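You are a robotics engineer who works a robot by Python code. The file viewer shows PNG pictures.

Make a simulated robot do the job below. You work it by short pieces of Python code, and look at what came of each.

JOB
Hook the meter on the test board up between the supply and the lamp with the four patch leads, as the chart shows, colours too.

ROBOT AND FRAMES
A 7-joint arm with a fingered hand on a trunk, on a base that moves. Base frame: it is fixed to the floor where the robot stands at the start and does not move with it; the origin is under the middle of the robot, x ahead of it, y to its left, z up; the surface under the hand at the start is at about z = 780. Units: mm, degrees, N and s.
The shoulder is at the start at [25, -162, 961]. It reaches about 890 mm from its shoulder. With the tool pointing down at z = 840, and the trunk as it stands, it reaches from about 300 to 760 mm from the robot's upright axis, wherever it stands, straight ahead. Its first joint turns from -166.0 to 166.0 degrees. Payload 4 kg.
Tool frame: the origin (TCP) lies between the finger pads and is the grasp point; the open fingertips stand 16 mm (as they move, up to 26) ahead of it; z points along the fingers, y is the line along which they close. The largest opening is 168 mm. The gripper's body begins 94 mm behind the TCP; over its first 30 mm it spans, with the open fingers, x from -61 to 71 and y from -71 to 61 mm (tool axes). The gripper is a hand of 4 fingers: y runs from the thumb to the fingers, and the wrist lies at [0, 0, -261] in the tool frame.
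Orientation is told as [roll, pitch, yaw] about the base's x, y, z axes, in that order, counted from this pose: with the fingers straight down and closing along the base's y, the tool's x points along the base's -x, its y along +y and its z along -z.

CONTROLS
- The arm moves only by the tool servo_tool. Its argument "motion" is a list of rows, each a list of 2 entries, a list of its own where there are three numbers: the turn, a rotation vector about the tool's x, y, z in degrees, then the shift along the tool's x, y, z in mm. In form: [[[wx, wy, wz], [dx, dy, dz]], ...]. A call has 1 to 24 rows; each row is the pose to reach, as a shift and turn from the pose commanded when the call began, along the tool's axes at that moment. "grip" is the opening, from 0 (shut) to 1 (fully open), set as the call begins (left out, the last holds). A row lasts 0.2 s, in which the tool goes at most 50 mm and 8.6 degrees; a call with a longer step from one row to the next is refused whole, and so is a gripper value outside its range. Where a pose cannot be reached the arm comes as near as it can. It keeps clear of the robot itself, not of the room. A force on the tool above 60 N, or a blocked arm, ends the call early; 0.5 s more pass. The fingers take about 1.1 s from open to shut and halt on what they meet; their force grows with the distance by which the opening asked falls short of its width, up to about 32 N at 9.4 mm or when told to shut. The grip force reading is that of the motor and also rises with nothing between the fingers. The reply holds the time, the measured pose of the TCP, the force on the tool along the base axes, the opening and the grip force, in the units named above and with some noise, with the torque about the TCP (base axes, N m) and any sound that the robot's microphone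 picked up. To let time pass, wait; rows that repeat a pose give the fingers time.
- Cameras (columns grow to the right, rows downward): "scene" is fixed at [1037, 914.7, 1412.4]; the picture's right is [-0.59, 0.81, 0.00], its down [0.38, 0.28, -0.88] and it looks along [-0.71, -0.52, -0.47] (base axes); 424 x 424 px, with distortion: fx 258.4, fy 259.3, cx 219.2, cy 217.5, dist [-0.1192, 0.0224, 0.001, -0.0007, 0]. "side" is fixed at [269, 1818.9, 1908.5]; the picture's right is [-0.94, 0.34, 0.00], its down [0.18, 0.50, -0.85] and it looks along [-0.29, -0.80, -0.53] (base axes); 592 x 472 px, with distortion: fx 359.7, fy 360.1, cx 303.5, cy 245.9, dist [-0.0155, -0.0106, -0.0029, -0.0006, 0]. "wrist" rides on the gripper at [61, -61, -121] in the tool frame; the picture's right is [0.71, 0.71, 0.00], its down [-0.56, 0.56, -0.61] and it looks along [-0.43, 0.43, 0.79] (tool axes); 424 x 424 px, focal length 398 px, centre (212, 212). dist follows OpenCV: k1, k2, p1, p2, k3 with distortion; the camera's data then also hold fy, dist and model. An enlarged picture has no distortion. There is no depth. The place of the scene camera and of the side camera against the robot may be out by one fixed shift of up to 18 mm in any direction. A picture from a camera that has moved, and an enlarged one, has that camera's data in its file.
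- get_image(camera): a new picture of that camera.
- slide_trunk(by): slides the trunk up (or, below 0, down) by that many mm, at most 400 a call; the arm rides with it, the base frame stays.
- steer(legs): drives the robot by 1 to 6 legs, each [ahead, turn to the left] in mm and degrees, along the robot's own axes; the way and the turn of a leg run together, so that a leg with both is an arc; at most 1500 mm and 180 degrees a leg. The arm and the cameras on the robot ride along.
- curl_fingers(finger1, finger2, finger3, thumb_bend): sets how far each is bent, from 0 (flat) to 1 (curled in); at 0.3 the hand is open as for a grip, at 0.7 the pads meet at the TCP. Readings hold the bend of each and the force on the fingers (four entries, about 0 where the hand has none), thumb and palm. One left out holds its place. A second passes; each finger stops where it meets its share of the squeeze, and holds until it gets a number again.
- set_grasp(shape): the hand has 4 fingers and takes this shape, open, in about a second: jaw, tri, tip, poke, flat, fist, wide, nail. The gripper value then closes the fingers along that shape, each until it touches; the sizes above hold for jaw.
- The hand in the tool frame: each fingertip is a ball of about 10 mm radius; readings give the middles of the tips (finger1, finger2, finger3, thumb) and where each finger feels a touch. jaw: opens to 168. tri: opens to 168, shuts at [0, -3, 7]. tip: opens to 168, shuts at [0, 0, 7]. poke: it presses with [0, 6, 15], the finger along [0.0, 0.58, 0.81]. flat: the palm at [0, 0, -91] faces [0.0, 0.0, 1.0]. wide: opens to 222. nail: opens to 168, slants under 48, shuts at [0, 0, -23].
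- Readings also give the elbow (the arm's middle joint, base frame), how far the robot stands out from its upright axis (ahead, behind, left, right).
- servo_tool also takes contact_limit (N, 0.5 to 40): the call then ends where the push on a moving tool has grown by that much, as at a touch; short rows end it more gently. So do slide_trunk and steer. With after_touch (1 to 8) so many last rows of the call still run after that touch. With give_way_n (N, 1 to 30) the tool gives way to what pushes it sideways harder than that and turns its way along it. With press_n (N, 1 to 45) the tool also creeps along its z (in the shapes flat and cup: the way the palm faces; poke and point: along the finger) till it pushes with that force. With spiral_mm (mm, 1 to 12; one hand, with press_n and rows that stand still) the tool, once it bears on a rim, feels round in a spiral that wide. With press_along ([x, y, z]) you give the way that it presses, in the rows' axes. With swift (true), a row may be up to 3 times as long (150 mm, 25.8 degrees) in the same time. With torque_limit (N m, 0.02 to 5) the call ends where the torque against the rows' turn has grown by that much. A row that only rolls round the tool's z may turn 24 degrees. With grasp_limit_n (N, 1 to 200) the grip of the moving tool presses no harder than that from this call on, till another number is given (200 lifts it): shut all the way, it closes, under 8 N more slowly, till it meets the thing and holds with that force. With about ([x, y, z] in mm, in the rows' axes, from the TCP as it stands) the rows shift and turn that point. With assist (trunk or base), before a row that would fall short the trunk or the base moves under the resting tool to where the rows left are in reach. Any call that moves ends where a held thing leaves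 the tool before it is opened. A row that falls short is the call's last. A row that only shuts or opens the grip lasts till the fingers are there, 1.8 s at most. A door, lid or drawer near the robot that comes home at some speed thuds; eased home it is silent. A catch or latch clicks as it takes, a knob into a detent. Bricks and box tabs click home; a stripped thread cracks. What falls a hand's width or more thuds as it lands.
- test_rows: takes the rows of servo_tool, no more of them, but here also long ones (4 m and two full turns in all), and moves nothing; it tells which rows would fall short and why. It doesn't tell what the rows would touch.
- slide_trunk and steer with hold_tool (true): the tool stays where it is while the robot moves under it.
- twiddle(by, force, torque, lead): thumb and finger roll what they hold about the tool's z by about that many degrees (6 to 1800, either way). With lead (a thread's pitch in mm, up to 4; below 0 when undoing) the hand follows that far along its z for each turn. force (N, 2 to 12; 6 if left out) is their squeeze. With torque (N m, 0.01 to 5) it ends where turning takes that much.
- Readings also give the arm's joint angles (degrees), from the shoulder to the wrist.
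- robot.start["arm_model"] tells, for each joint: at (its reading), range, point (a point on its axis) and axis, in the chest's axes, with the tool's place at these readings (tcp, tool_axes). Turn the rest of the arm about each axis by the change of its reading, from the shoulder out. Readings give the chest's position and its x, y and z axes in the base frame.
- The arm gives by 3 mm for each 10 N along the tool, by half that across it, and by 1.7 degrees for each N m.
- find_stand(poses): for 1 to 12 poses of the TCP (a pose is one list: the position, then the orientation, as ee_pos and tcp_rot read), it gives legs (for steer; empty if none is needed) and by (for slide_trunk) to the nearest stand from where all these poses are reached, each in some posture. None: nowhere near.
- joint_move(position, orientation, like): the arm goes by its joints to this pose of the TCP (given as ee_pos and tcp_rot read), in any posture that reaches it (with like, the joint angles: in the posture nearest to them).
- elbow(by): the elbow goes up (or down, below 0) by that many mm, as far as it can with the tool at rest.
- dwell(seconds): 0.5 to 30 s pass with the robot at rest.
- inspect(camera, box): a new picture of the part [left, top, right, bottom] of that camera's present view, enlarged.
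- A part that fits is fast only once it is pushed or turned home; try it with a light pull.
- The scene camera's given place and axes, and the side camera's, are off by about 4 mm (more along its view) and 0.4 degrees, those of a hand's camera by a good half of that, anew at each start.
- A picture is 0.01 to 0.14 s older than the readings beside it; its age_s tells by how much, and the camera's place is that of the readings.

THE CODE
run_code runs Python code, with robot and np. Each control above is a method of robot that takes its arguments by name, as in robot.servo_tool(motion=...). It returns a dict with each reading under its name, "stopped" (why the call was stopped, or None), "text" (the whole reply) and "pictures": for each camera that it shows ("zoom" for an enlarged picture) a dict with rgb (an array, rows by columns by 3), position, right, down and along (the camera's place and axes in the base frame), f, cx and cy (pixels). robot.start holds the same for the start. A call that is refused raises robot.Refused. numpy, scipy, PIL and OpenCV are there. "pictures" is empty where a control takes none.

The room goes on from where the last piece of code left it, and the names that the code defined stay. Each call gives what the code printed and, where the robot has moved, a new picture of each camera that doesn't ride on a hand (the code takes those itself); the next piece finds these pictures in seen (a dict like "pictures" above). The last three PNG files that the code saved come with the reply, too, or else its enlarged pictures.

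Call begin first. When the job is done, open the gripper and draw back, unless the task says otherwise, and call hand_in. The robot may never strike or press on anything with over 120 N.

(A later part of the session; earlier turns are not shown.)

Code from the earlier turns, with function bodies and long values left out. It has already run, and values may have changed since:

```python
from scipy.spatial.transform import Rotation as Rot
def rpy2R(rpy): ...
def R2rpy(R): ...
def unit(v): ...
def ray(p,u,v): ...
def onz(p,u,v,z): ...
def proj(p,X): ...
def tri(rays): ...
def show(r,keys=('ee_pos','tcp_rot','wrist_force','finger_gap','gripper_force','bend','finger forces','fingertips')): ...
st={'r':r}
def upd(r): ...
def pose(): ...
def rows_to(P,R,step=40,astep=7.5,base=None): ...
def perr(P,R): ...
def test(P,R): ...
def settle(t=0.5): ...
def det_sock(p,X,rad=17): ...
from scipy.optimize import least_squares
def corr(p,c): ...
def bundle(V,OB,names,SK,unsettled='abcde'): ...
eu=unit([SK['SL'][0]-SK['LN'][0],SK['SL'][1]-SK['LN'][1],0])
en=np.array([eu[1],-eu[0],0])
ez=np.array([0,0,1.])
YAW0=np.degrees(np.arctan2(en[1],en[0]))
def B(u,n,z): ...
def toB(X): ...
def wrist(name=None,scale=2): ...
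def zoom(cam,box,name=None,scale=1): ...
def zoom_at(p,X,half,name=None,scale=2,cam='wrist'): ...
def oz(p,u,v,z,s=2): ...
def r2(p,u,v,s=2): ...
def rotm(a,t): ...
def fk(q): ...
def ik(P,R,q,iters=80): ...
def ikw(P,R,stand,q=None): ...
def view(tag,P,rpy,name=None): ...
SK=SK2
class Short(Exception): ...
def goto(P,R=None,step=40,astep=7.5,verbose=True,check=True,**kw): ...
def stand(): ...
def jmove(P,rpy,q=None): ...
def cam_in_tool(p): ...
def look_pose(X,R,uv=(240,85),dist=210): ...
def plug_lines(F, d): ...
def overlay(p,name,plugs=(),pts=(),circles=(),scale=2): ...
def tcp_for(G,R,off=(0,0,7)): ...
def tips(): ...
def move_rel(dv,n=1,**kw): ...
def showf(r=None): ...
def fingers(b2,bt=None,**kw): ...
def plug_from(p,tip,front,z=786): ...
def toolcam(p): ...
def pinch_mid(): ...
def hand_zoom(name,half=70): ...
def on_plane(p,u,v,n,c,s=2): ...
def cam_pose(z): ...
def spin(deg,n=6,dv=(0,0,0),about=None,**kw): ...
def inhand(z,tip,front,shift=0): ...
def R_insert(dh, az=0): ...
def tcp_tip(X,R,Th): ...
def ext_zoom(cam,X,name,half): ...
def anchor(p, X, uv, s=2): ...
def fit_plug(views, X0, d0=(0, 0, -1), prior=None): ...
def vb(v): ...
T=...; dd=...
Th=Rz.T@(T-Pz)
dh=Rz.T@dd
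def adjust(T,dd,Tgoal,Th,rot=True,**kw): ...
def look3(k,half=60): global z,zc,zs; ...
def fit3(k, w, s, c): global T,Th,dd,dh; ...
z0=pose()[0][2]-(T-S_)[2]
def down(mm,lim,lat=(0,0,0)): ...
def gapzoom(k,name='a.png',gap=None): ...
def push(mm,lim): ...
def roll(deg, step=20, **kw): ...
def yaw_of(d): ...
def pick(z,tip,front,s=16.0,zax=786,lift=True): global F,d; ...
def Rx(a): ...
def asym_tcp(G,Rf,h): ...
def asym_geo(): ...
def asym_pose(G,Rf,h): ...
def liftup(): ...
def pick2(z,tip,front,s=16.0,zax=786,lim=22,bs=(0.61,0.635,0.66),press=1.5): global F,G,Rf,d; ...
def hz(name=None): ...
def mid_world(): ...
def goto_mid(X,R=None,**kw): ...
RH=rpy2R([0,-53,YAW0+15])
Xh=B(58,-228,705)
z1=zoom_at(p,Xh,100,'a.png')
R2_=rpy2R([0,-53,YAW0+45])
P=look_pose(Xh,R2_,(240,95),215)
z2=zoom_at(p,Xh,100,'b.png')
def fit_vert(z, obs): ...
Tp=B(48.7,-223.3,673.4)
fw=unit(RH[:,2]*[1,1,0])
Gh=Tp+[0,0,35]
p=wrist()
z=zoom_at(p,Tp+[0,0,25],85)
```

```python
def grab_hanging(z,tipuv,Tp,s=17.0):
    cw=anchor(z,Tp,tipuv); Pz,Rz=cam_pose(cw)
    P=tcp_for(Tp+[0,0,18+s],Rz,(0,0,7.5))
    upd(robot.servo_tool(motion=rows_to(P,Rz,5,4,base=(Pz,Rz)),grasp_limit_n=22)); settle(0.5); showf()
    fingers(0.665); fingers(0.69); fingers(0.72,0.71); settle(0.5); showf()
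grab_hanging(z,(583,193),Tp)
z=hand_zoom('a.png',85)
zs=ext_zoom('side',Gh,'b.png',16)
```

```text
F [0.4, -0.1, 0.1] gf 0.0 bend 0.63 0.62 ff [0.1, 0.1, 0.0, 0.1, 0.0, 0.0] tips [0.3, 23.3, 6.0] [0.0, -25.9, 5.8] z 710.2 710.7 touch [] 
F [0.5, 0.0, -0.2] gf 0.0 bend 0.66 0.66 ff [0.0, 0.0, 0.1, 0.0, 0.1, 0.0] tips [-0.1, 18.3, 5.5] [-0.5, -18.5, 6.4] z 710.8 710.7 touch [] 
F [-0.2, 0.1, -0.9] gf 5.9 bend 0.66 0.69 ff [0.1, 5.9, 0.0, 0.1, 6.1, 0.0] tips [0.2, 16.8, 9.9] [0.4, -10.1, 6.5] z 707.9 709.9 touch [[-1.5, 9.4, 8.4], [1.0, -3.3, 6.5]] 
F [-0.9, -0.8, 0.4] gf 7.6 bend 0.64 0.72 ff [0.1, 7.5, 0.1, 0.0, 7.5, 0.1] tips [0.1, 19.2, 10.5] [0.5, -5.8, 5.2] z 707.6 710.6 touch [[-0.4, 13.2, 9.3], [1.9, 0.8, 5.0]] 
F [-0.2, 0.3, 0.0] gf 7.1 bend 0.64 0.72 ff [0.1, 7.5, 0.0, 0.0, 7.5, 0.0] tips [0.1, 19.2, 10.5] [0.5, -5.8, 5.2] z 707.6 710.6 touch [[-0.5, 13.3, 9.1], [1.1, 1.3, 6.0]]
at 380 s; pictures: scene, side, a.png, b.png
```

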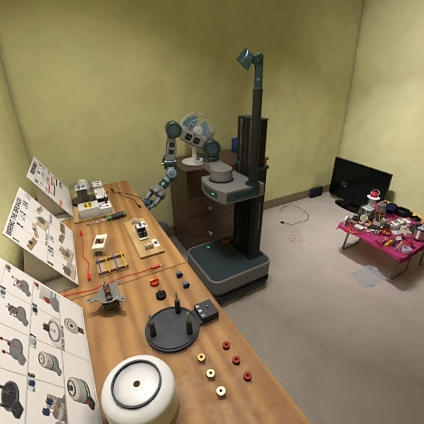

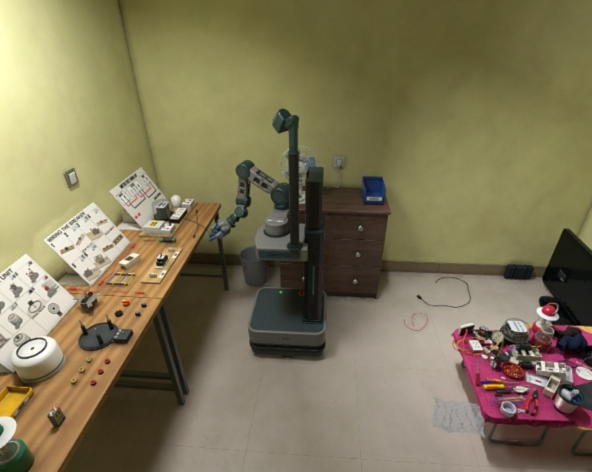

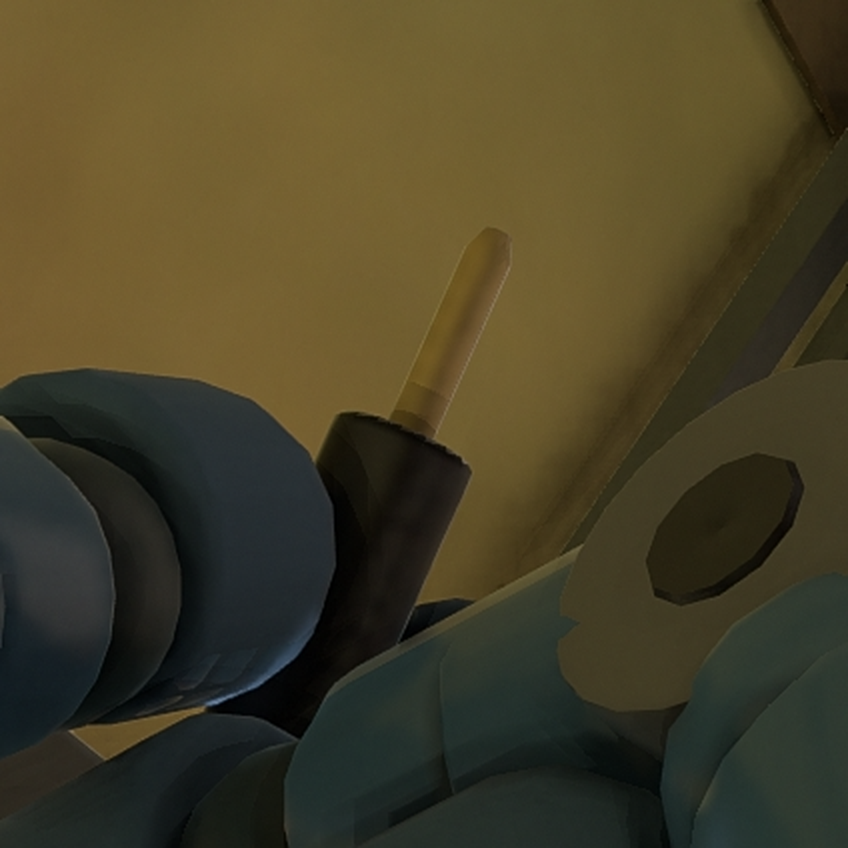

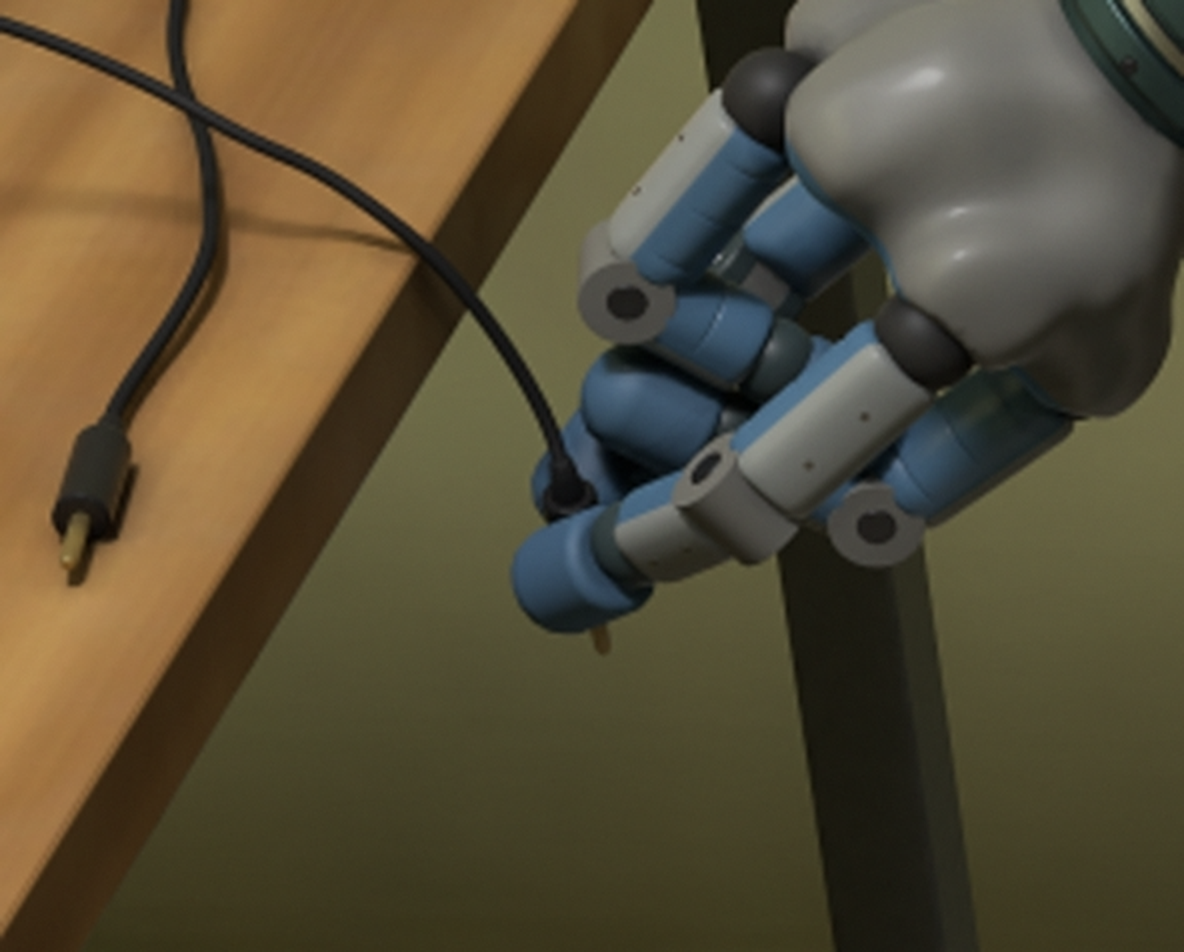

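```python
def inhand2(z,tip,front):
    global Th,dh
    Fh,dh=inhand(z,tip,front); Th=Fh+18*dh
inhand2(z,(497,232),(406,438))
RI=R_insert(dh,0); print(R2rpy(RI))
goto_mid(B(50,-245,770),step=15); showf()
goto_mid(B(45,-235,870),step=15); showf()
goto_mid(B(-40,-140,895),RI,step=20); showf()
zoom('side',[150,180,230,250],'a.png',2)
zoom('scene',[85,150,165,230],'b.png',2)
```

```text
mid [0.3 6.7 7.8] front [11.6  4.  21.4] tip [25.5  1.3 35.3] len 19.9  d [0.7, -0.14, 0.7] theta 44.5  s 17.7 delta 1.6
[ 11.1 -44.4 -39.3]
goto [ 127.8 -279.3  775. ] err [ 2.1 -0.2 -0.2] 0.1 F [-0.1, 0.1, -0.1] q [97.8, -80.6, 38.5, 136.3, -32.4, -38.2, -132.2] 
F [-0.1, 0.1, -0.1] gf 7.5 bend 0.64 0.72 ff [0.0, 7.5, 0.0, 0.0, 7.5, 0.0] tips [0.1, 19.2, 10.5] [0.5, -5.8, 5.2] z 768.7 771.7 touch [[-0.8, 12.8, 9.0], [1.1, 1.0, 5.3]] 
goto [ 134.9 -287.9  875. ] err [ 0.1  0.3 -1. ] 0.1 F [-0.2, 0.8, 0.0] q [94.2, -77.8, 13.7, 139.6, -26.0, -19.7, -119.5] 
F [-0.2, 0.8, 0.0] gf 7.1 bend 0.64 0.72 ff [0.0, 7.5, 0.0, 0.0, 7.5, 0.0] tips [0.1, 19.2, 10.5] [0.5, -5.8, 5.2] z 869.6 872.5 touch [[-1.4, 13.8, 8.9], [1.2, 0.8, 5.6]] 
goto [ 186.3 -401.7  899.8] err [-0.5  0.5  0.6] 0.2 F [-0.1, -0.3, -0.1] q [83.1, -68.8, 16.8, 118.7, -9.8, -0.3, -88.6] 
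F [-0.1, -0.3, -0.1] gf 8.1 bend 0.64 0.72 ff [0.0, 7.5, 0.0, 0.1, 7.5, 0.1] tips [0.1, 19.2, 10.5] [0.5, -5.8, 5.2] z 894.5 894.4 touch [[-1.2, 13.3, 9.1], [1.6, 1.0, 5.6]]
at 385 s; pictures: scene, side, a.png, b.png
```

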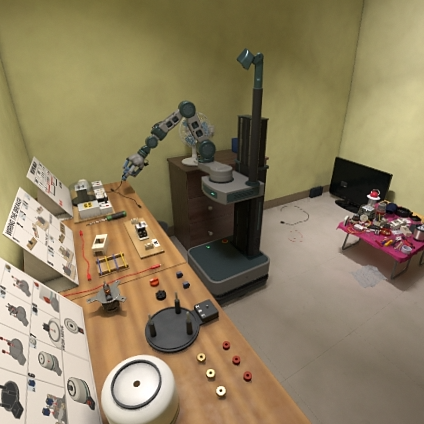

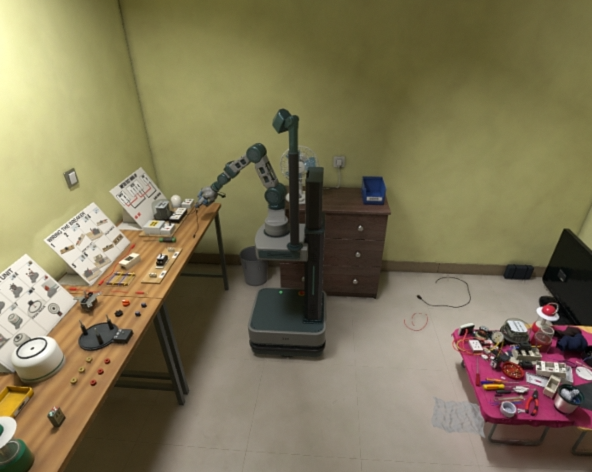

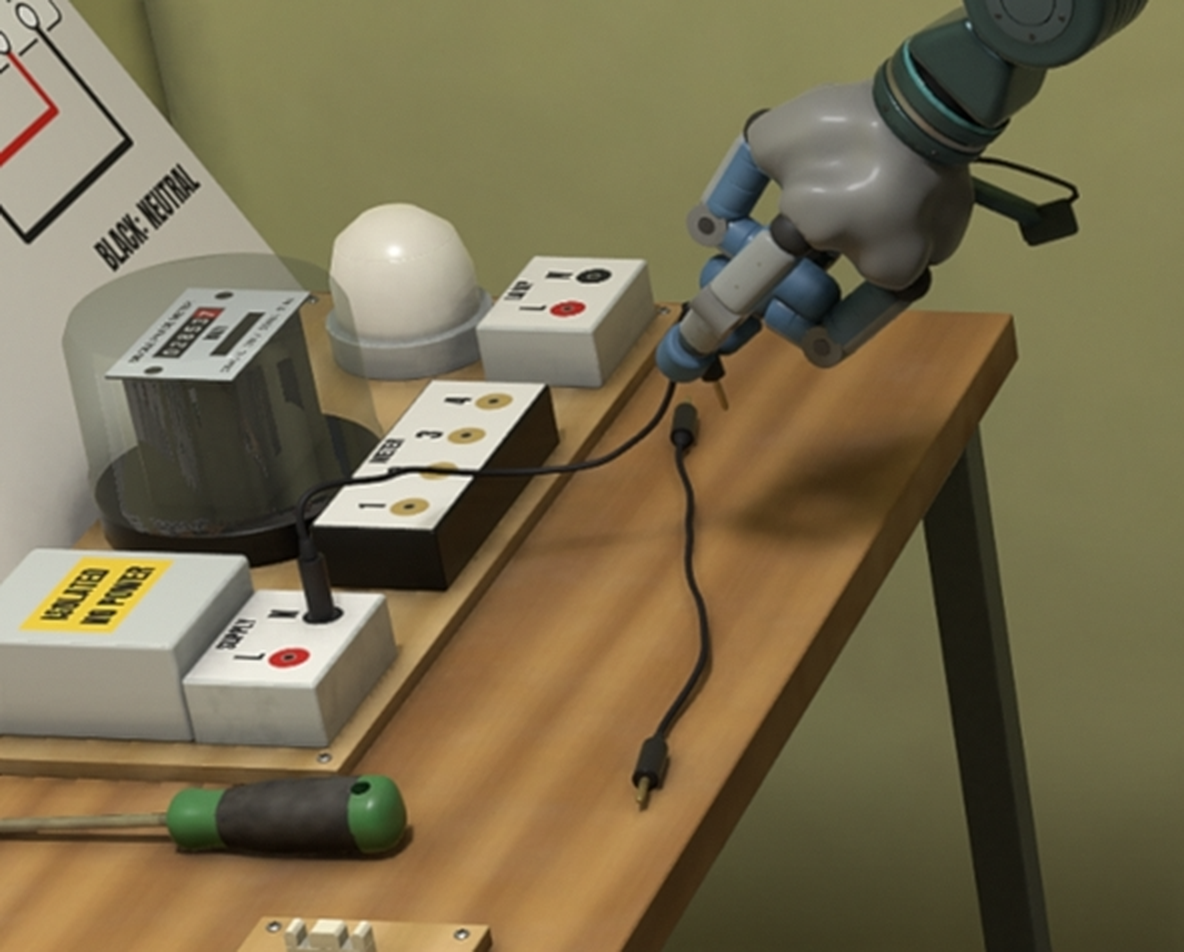

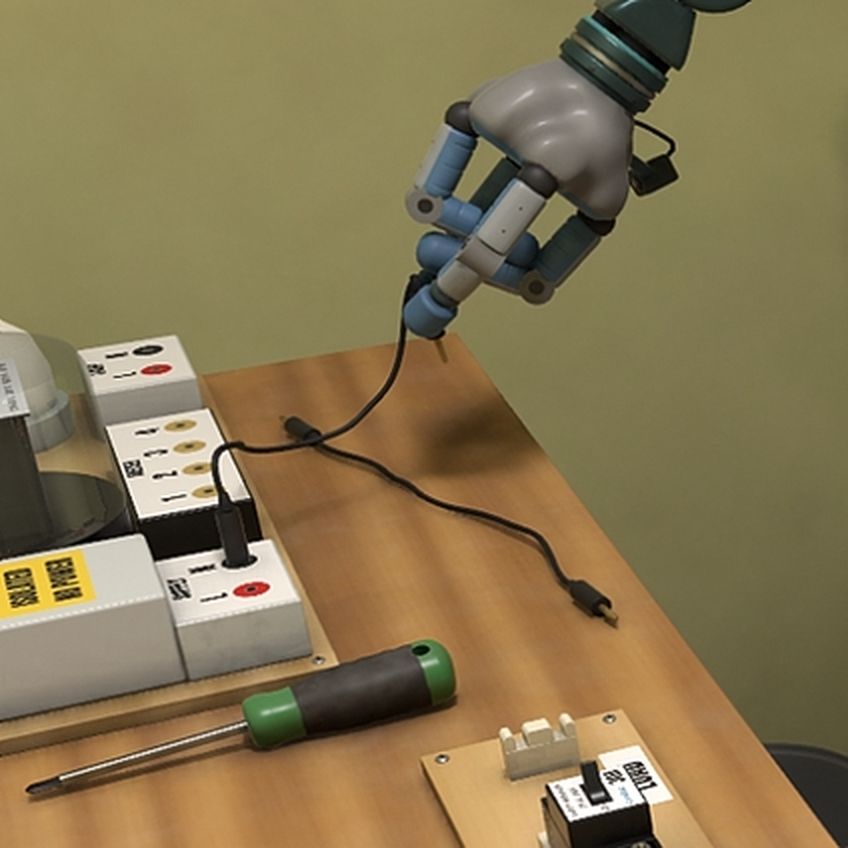

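```python
RI=Rot.from_rotvec(eu*0).as_matrix()@RI
goto_mid(B(-76,-70,945),RI,step=15)
goto_mid(B(-76,5,945),RI,step=15,contact_limit=4); showf()
goto(tcp_tip(SK['M3']+[0,0,14]+3*en,RI,Th),RI,step=8,contact_limit=4); settle(); showf()
look3('M3',75)
```

```text
goto [ 235.9 -462.8  949.8] err [ 0.1 -0.1 -0.5] 0.2 F [1.2, -0.5, -0.2] q [76.1, -57.3, 22.0, 99.3, -13.4, 14.1, -88.6] 
goto [ 304.6 -493.   949.8] err [-0.3 -1.5  2.4] 0.2 F [0.1, 0.0, 0.0] q [66.2, -48.5, 32.1, 83.8, -13.0, 19.4, -86.7] 
F [0.1, 0.0, 0.0] gf 7.4 bend 0.64 0.72 ff [0.1, 7.5, 0.0, 0.0, 7.4, 0.1] tips [0.1, 19.2, 10.5] [0.5, -5.8, 5.2] z 942.7 942.6 touch [[-0.9, 12.8, 8.6], [0.9, 0.8, 5.6]] 
goto [ 301.7 -491.1  878.4] err [-0.5  2.2 -2.2] 0.2 F [0.5, 1.0, -0.9] q [67.0, -49.1, 38.5, 87.9, -12.6, 9.1, -89.2] 
F [0.9, -0.3, -0.2] gf 7.7 bend 0.64 0.72 ff [0.0, 7.5, 0.0, 0.0, 7.5, 0.0] tips [0.1, 19.2, 10.5] [0.5, -5.8, 5.2] z 876.1 876.0 touch [[-1.5, 13.5, 8.5], [0.9, 1.1, 5.5]]
at 394 s; pictures: scene, side, a.png, b.png, c.png
```

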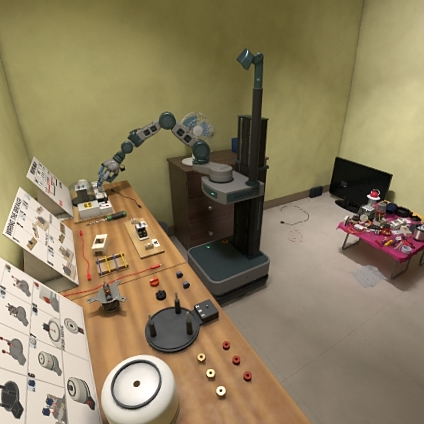

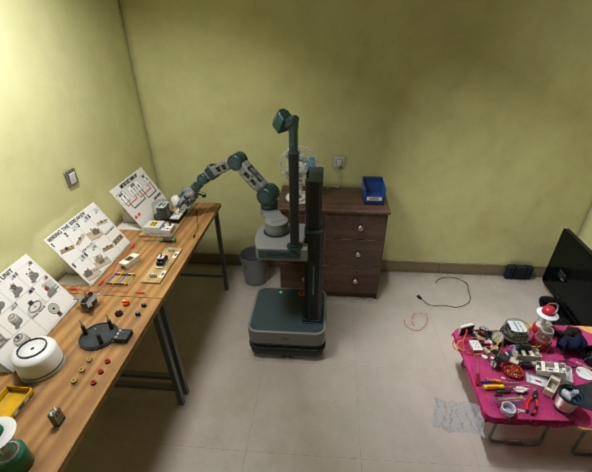

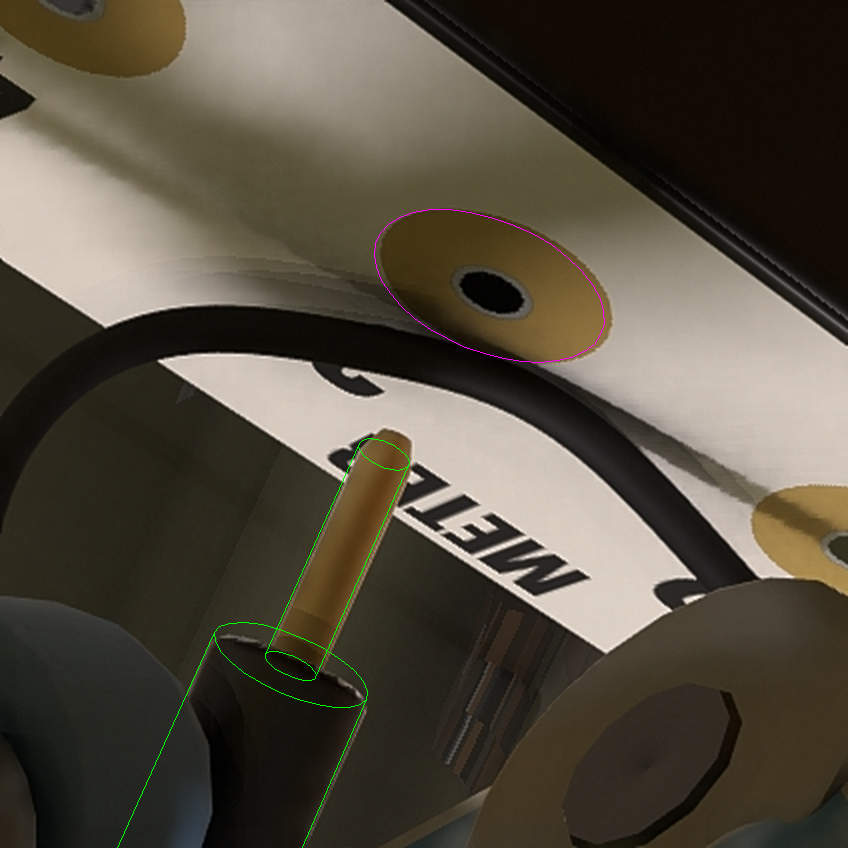

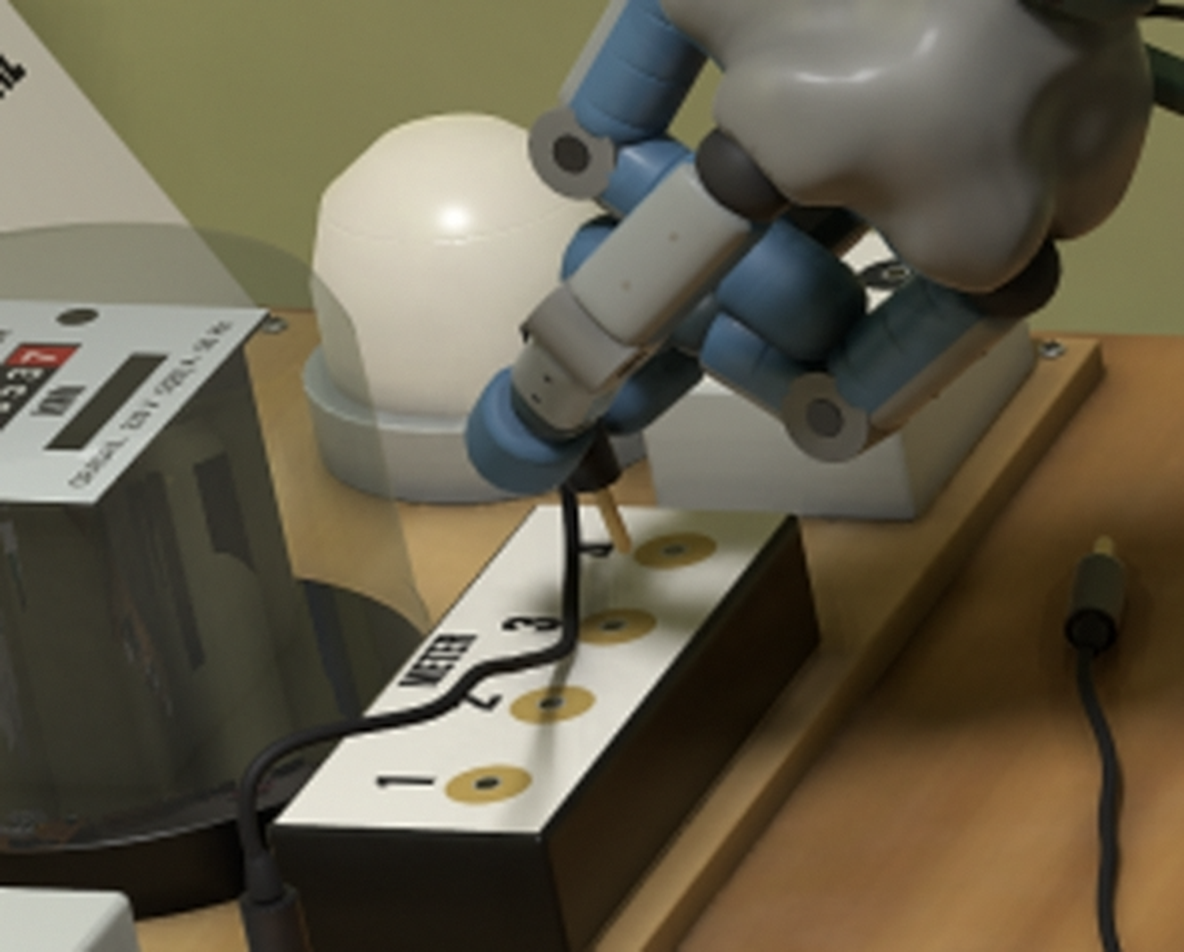

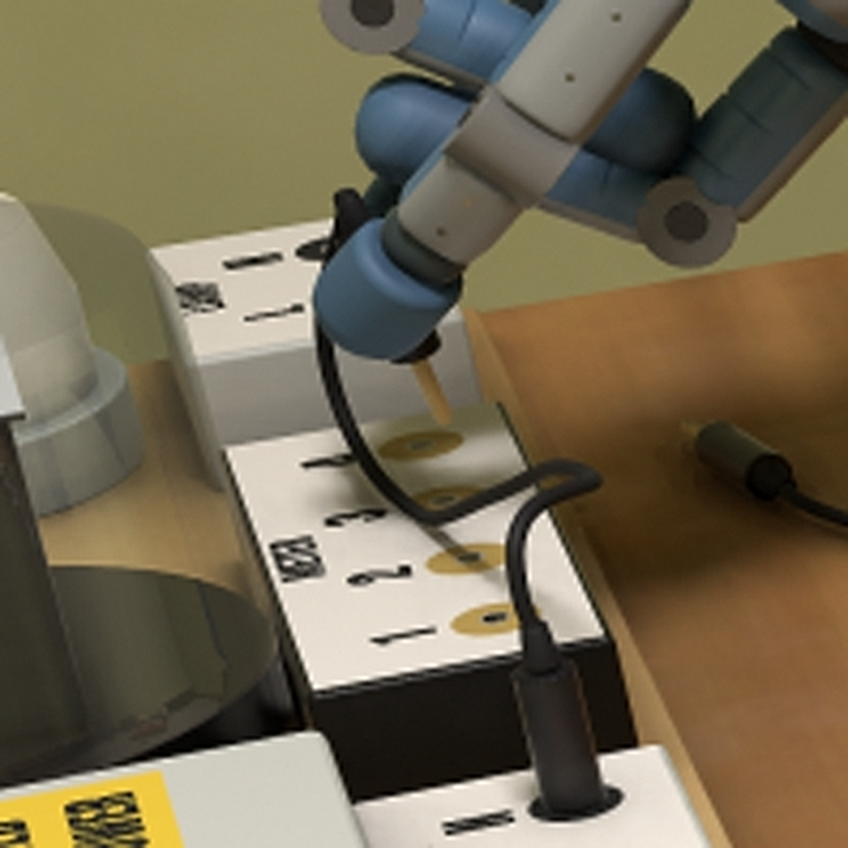

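```python
fit3('M3',((495,286),(393,437),(292,665)),((612,626),(626,552),None),((445,500),(446,423),(346,193)))
adjust(T,dd,SK['M3']+[0,0,4],Th,contact_limit=4); settle(); showf(); look3('M3')
```

```text
fit rms 0.68 sd [0.39, 0.19, 0.2] [0.7, 0.9]
tip-socket [-4.1 -4.  16.5] lean [-2.8 -8.9]
Th [27.3 -1.9 27.3] [0.788, -0.207, 0.58]
F [-0.2, -0.1, 0.5] gf 6.9 bend 0.64 0.72 ff [0.0, 7.5, 0.0, 0.0, 7.5, 0.0] tips [0.1, 19.2, 10.5] [0.5, -5.8, 5.2] z 865.2 863.0 touch [[-2.2, 13.5, 8.7], [1.1, 1.1, 5.4]]
at 396 s; pictures: scene, side, a.png, b.png, c.png
```

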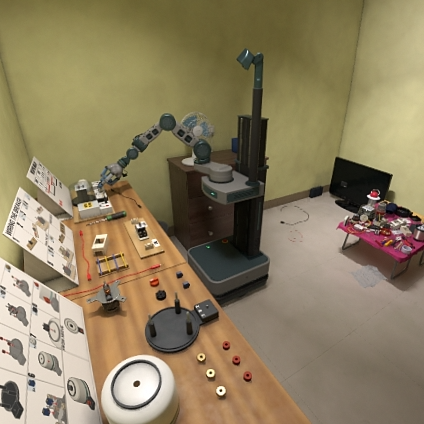

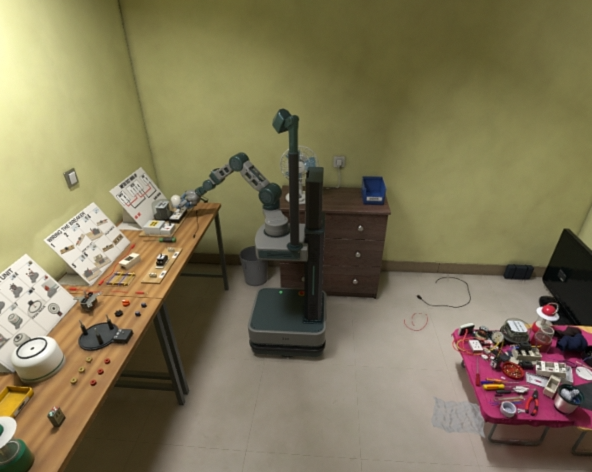

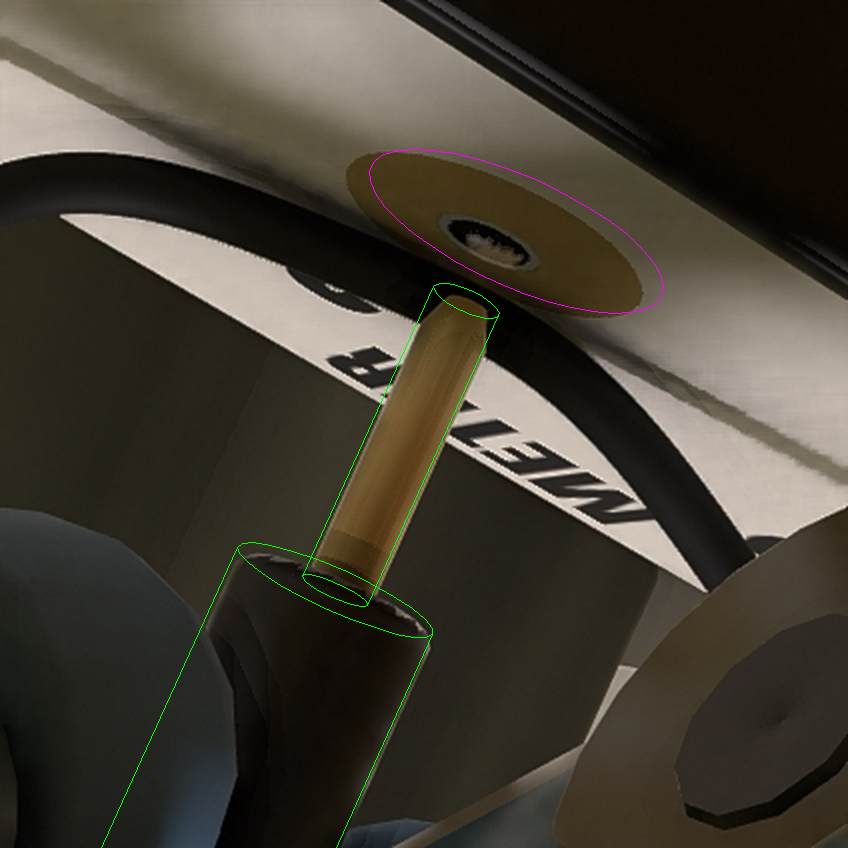

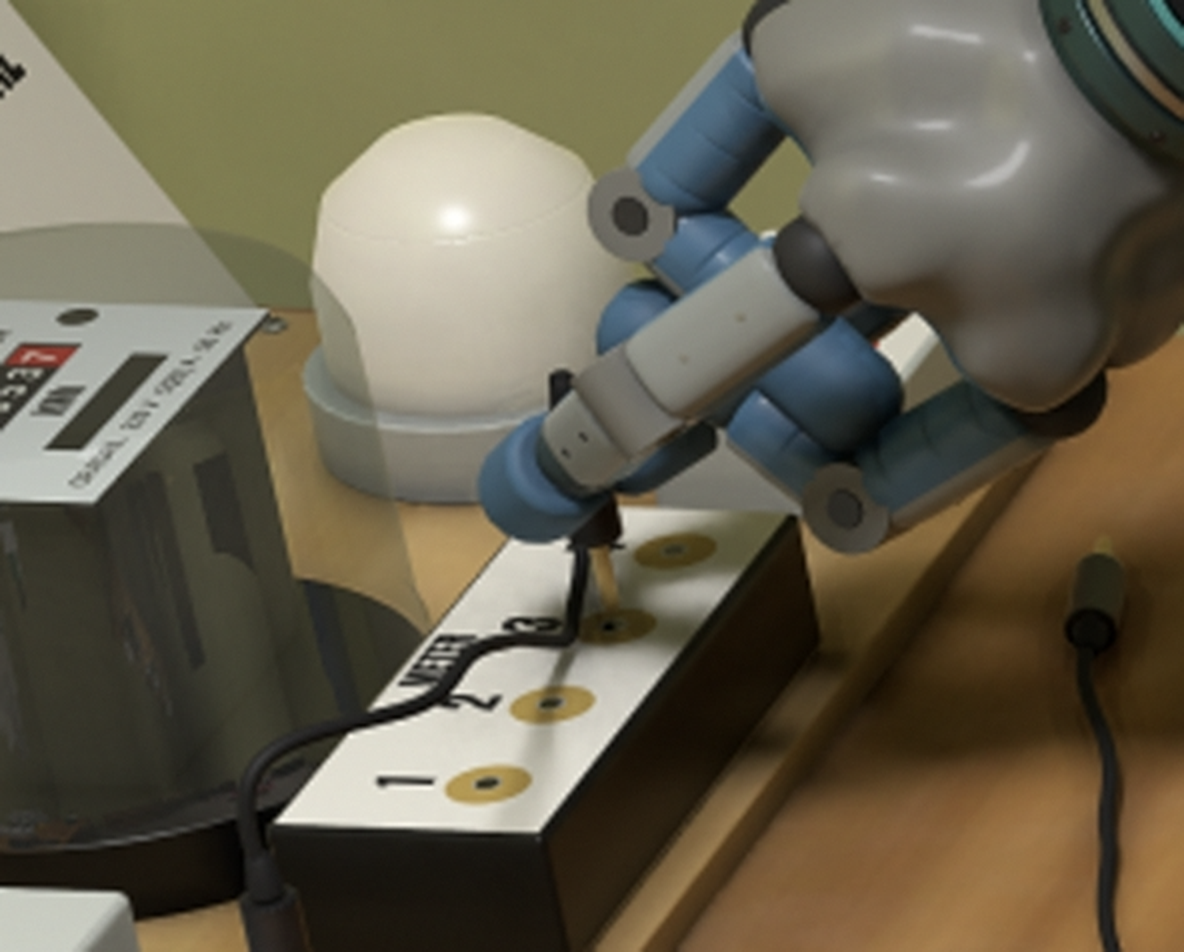

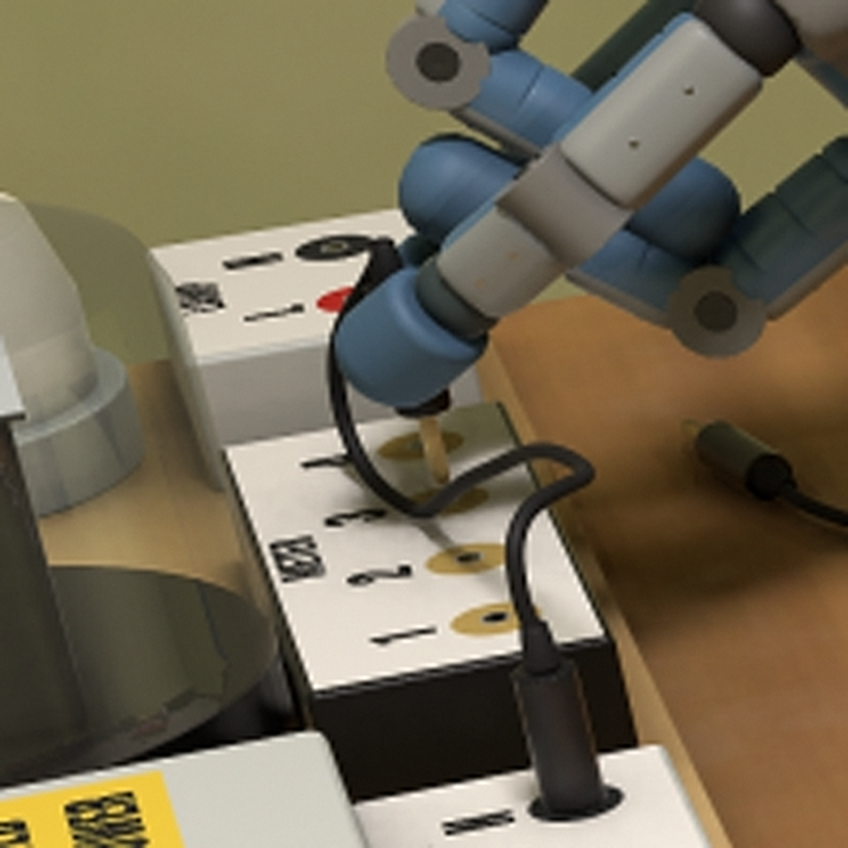

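```python
fit3('M3',((495,234),(467,302),(336,595)),((612,626),(611,608),None),((445,500),(441,482),(381,245)))
S_=SK['M3']
def insert(k,total=14.5,lim=6.5):
    global z0
    S_=SK[k]; h=(T-S_)[2]
    z0=pose()[0][2]-h
    lat=(S_-T)*[1,1,0]
    if np.linalg.norm(lat)>0.3: move_rel(lat,1); settle()
    r=down(h+5,3)
    if r['stopped']: return r
    for i in range(4):
        r=down((total-5)/4,5)
        if r['wrist_force'][2]>lim or r['stopped']: break
    return r
r=insert('M3')
look3('M3')
```

```text
fit rms 0.24 sd [0.41, 0.19, 0.16] [0.7, 0.9]
tip-socket [ 0.  -0.3  4.2] lean [-1.1 -1.1]
Th [27.3 -1.7 27.8] [0.794, -0.222, 0.567]
depth 5.5 Fb [-0.3  0.6  1.7] ff [0.0, 7.7, 0.0, 0.1, 8.0, 0.0] [0.1, 19.2, 10.5] [0.5, -5.8, 5.2]  
depth 6.3 Fb [-0.2  0.8  3.3] ff [0.1, 8.1, 0.0, 0.0, 8.3, 0.0] [0.1, 19.2, 10.5] [0.5, -5.8, 5.2]  
depth 7.5 Fb [-0.4  0.5  4.2] ff [0.0, 8.4, 0.1, 0.0, 8.6, 0.0] [0.1, 19.2, 10.5] [0.5, -4.7, 5.1]  
depth 11.1 Fb [-0.8 -0.2  2.6] ff [0.1, 8.3, 0.0, 0.0, 8.5, 0.0] [0.1, 19.2, 10.5] [0.5, -4.7, 5.1]  
depth 11.5 Fb [ 0.3 -0.5  4.3] ff [0.0, 8.2, 0.1, 0.1, 8.4, 0.0] [0.1, 19.2, 10.5] [0.5, -4.7, 5.1]
at 401 s; pictures: scene, side, a.png, b.png, c.png
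```

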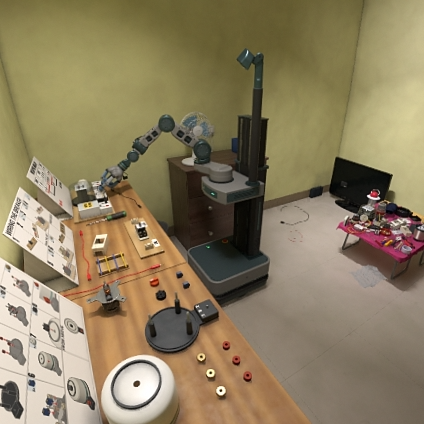

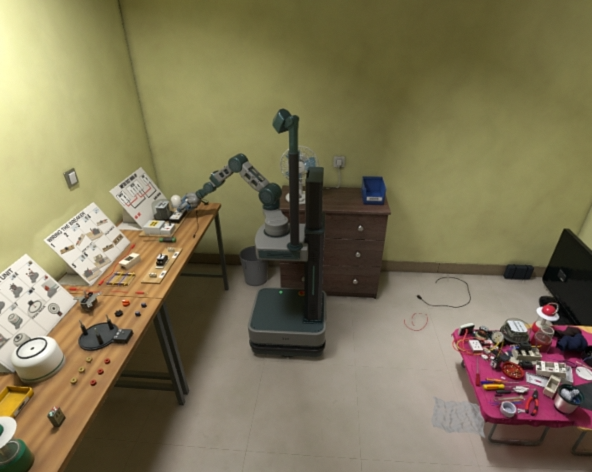

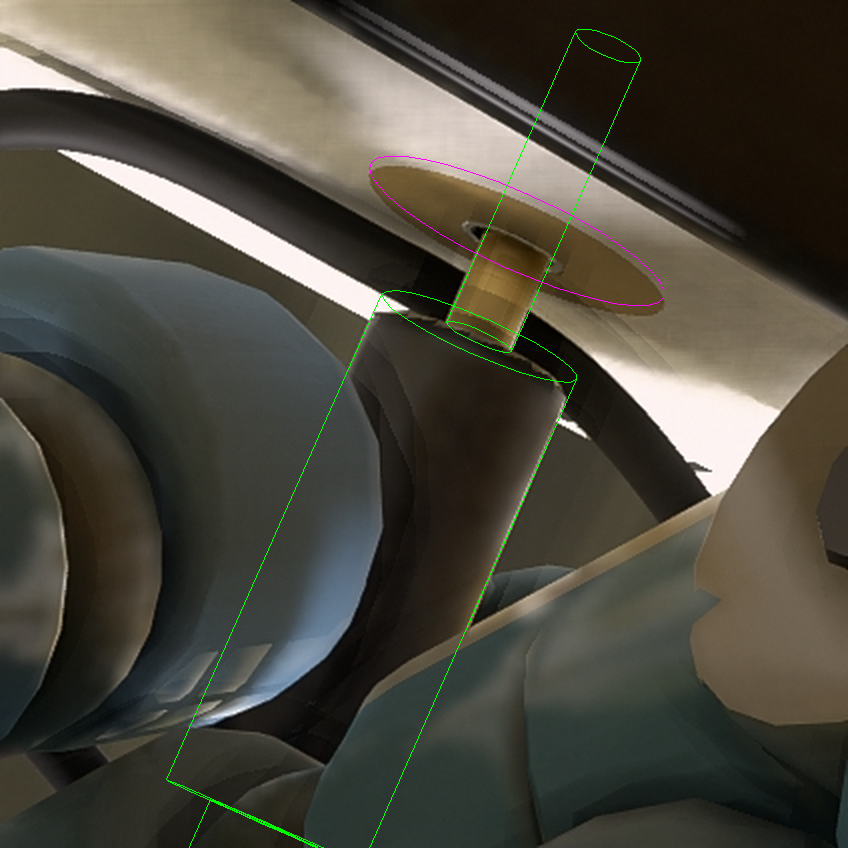

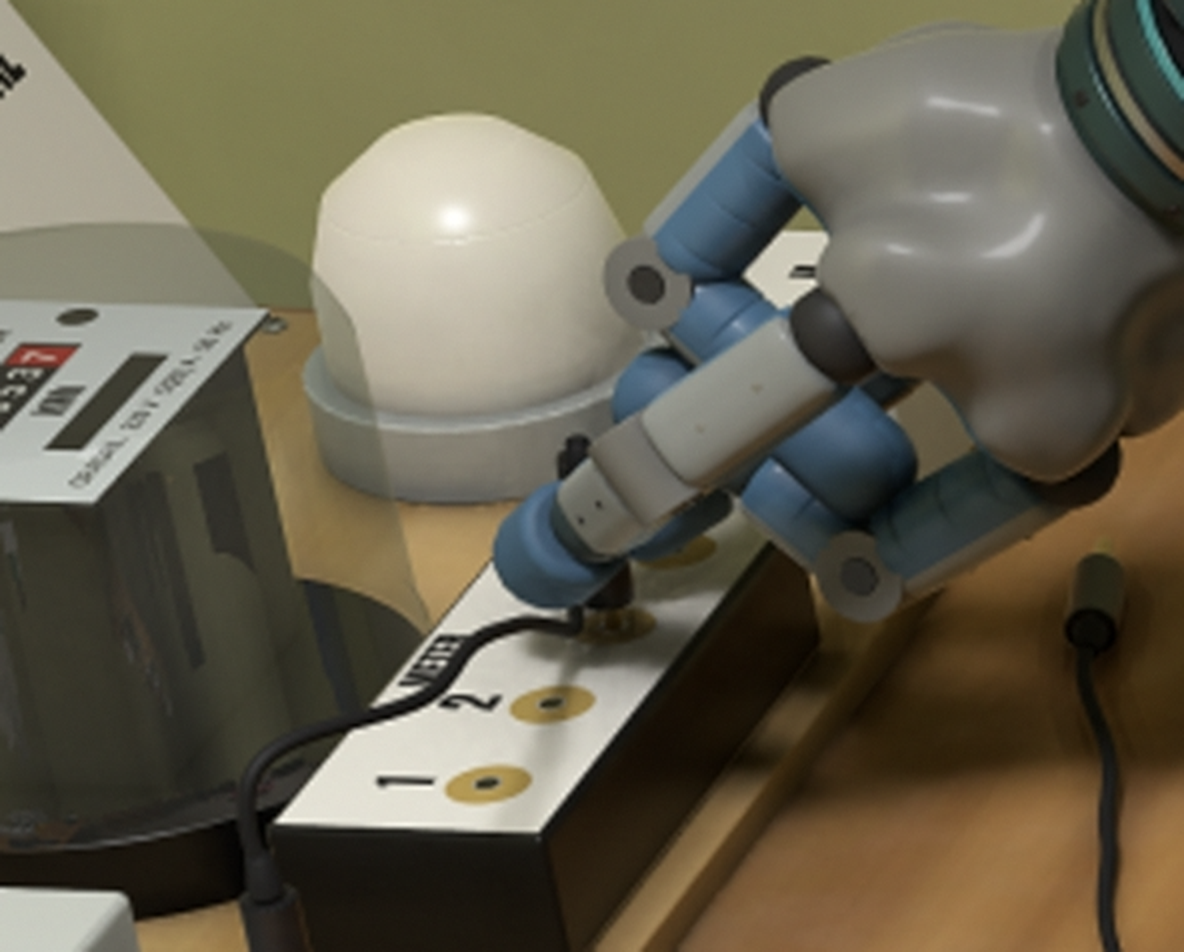

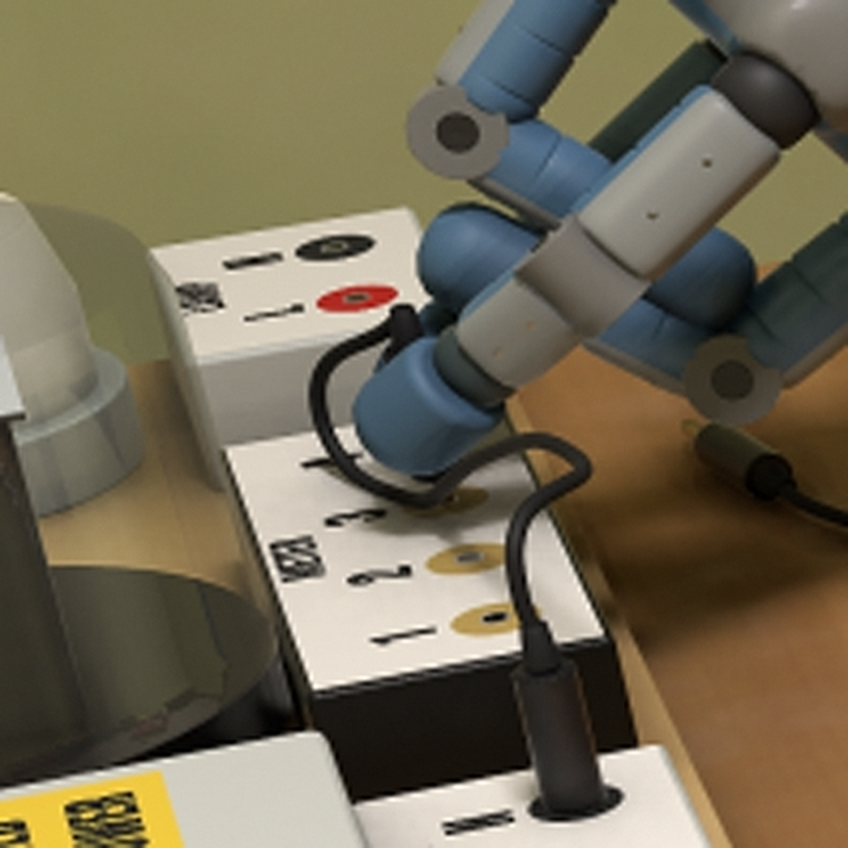

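```python
def straddle(k,gap=5.5,az=0):
    S_=SK[k]
    r=move_rel([0,0,1],1)
    b=st['r']['bend']; fingers(b[1]-0.015,b[3]-0.045)
    r=move_rel([0,0,10],3,contact_limit=4); showf()
    fingers(0.645,0.655)
    RP=rpy2R([0,-55,YAW0+az])
    goto(tcp_for(S_+[0,0,37.5+gap],RP),RP,5,3,contact_limit=5); settle(); showf()
    p=wrist(); z=zoom_at(p,S_+[0,0,20],90); overlay(z,'a.png',[(S_+[0,0,gap],-ez)],pts=[mid_world()],circles=[(S_,9)])
    ext_zoom('side',S_+[0,0,25],'b.png',14); ext_zoom('scene',S_+[0,0,25],'c.png',14)
    return z
r=down(2,5)
z=straddle('M3')
```

```text
depth 13.6 Fb [-0.5  0.2  5.9] ff [0.1, 8.3, 0.1, 0.0, 8.9, 0.0] [0.1, 19.2, 10.5] [0.2, -4.3, 4.0]  
F [0.1, -0.6, 0.2] gf 0.1 bend 0.62 0.67 ff [0.0, 0.0, 0.0, 0.1, 0.0, 0.0] tips [0.4, 27.3, 7.3] [0.4, -15.3, 7.0] z 847.8 839.4 touch [] 
F [-0.2, 0.0, 0.3] gf 0.0 bend 0.62 0.67 ff [0.0, 0.0, 0.1, 0.0, 0.0, 0.0] tips [0.4, 26.1, 7.3] [0.4, -15.3, 7.0] z 856.8 848.6 touch [] 
F [-0.1, -0.3, 0.4] gf 0.1 bend 0.64 0.65 ff [0.0, 0.1, 0.0, 0.1, 0.0, 0.0] tips [0.3, 22.3, 6.7] [0.1, -20.3, 7.1] z 856.3 847.7 touch [] 
goto [ 303.4 -485.1  870.9] err [ 0.2  0.9 -1.3] 0.1 F [0.7, -0.4, -0.3] q [73.7, -56.9, 41.1, 93.1, -13.3, -7.9, -101.5] 
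F [0.1, 0.0, -0.7] gf 0.0 bend 0.64 0.65 ff [0.1, 0.0, 0.2, 0.0, 0.0, 0.0] tips [0.3, 22.3, 6.7] [0.1, -20.3, 7.1] z 868.3 868.3 touch []
at 407 s; pictures: scene, side, a.png, b.png, c.png
```

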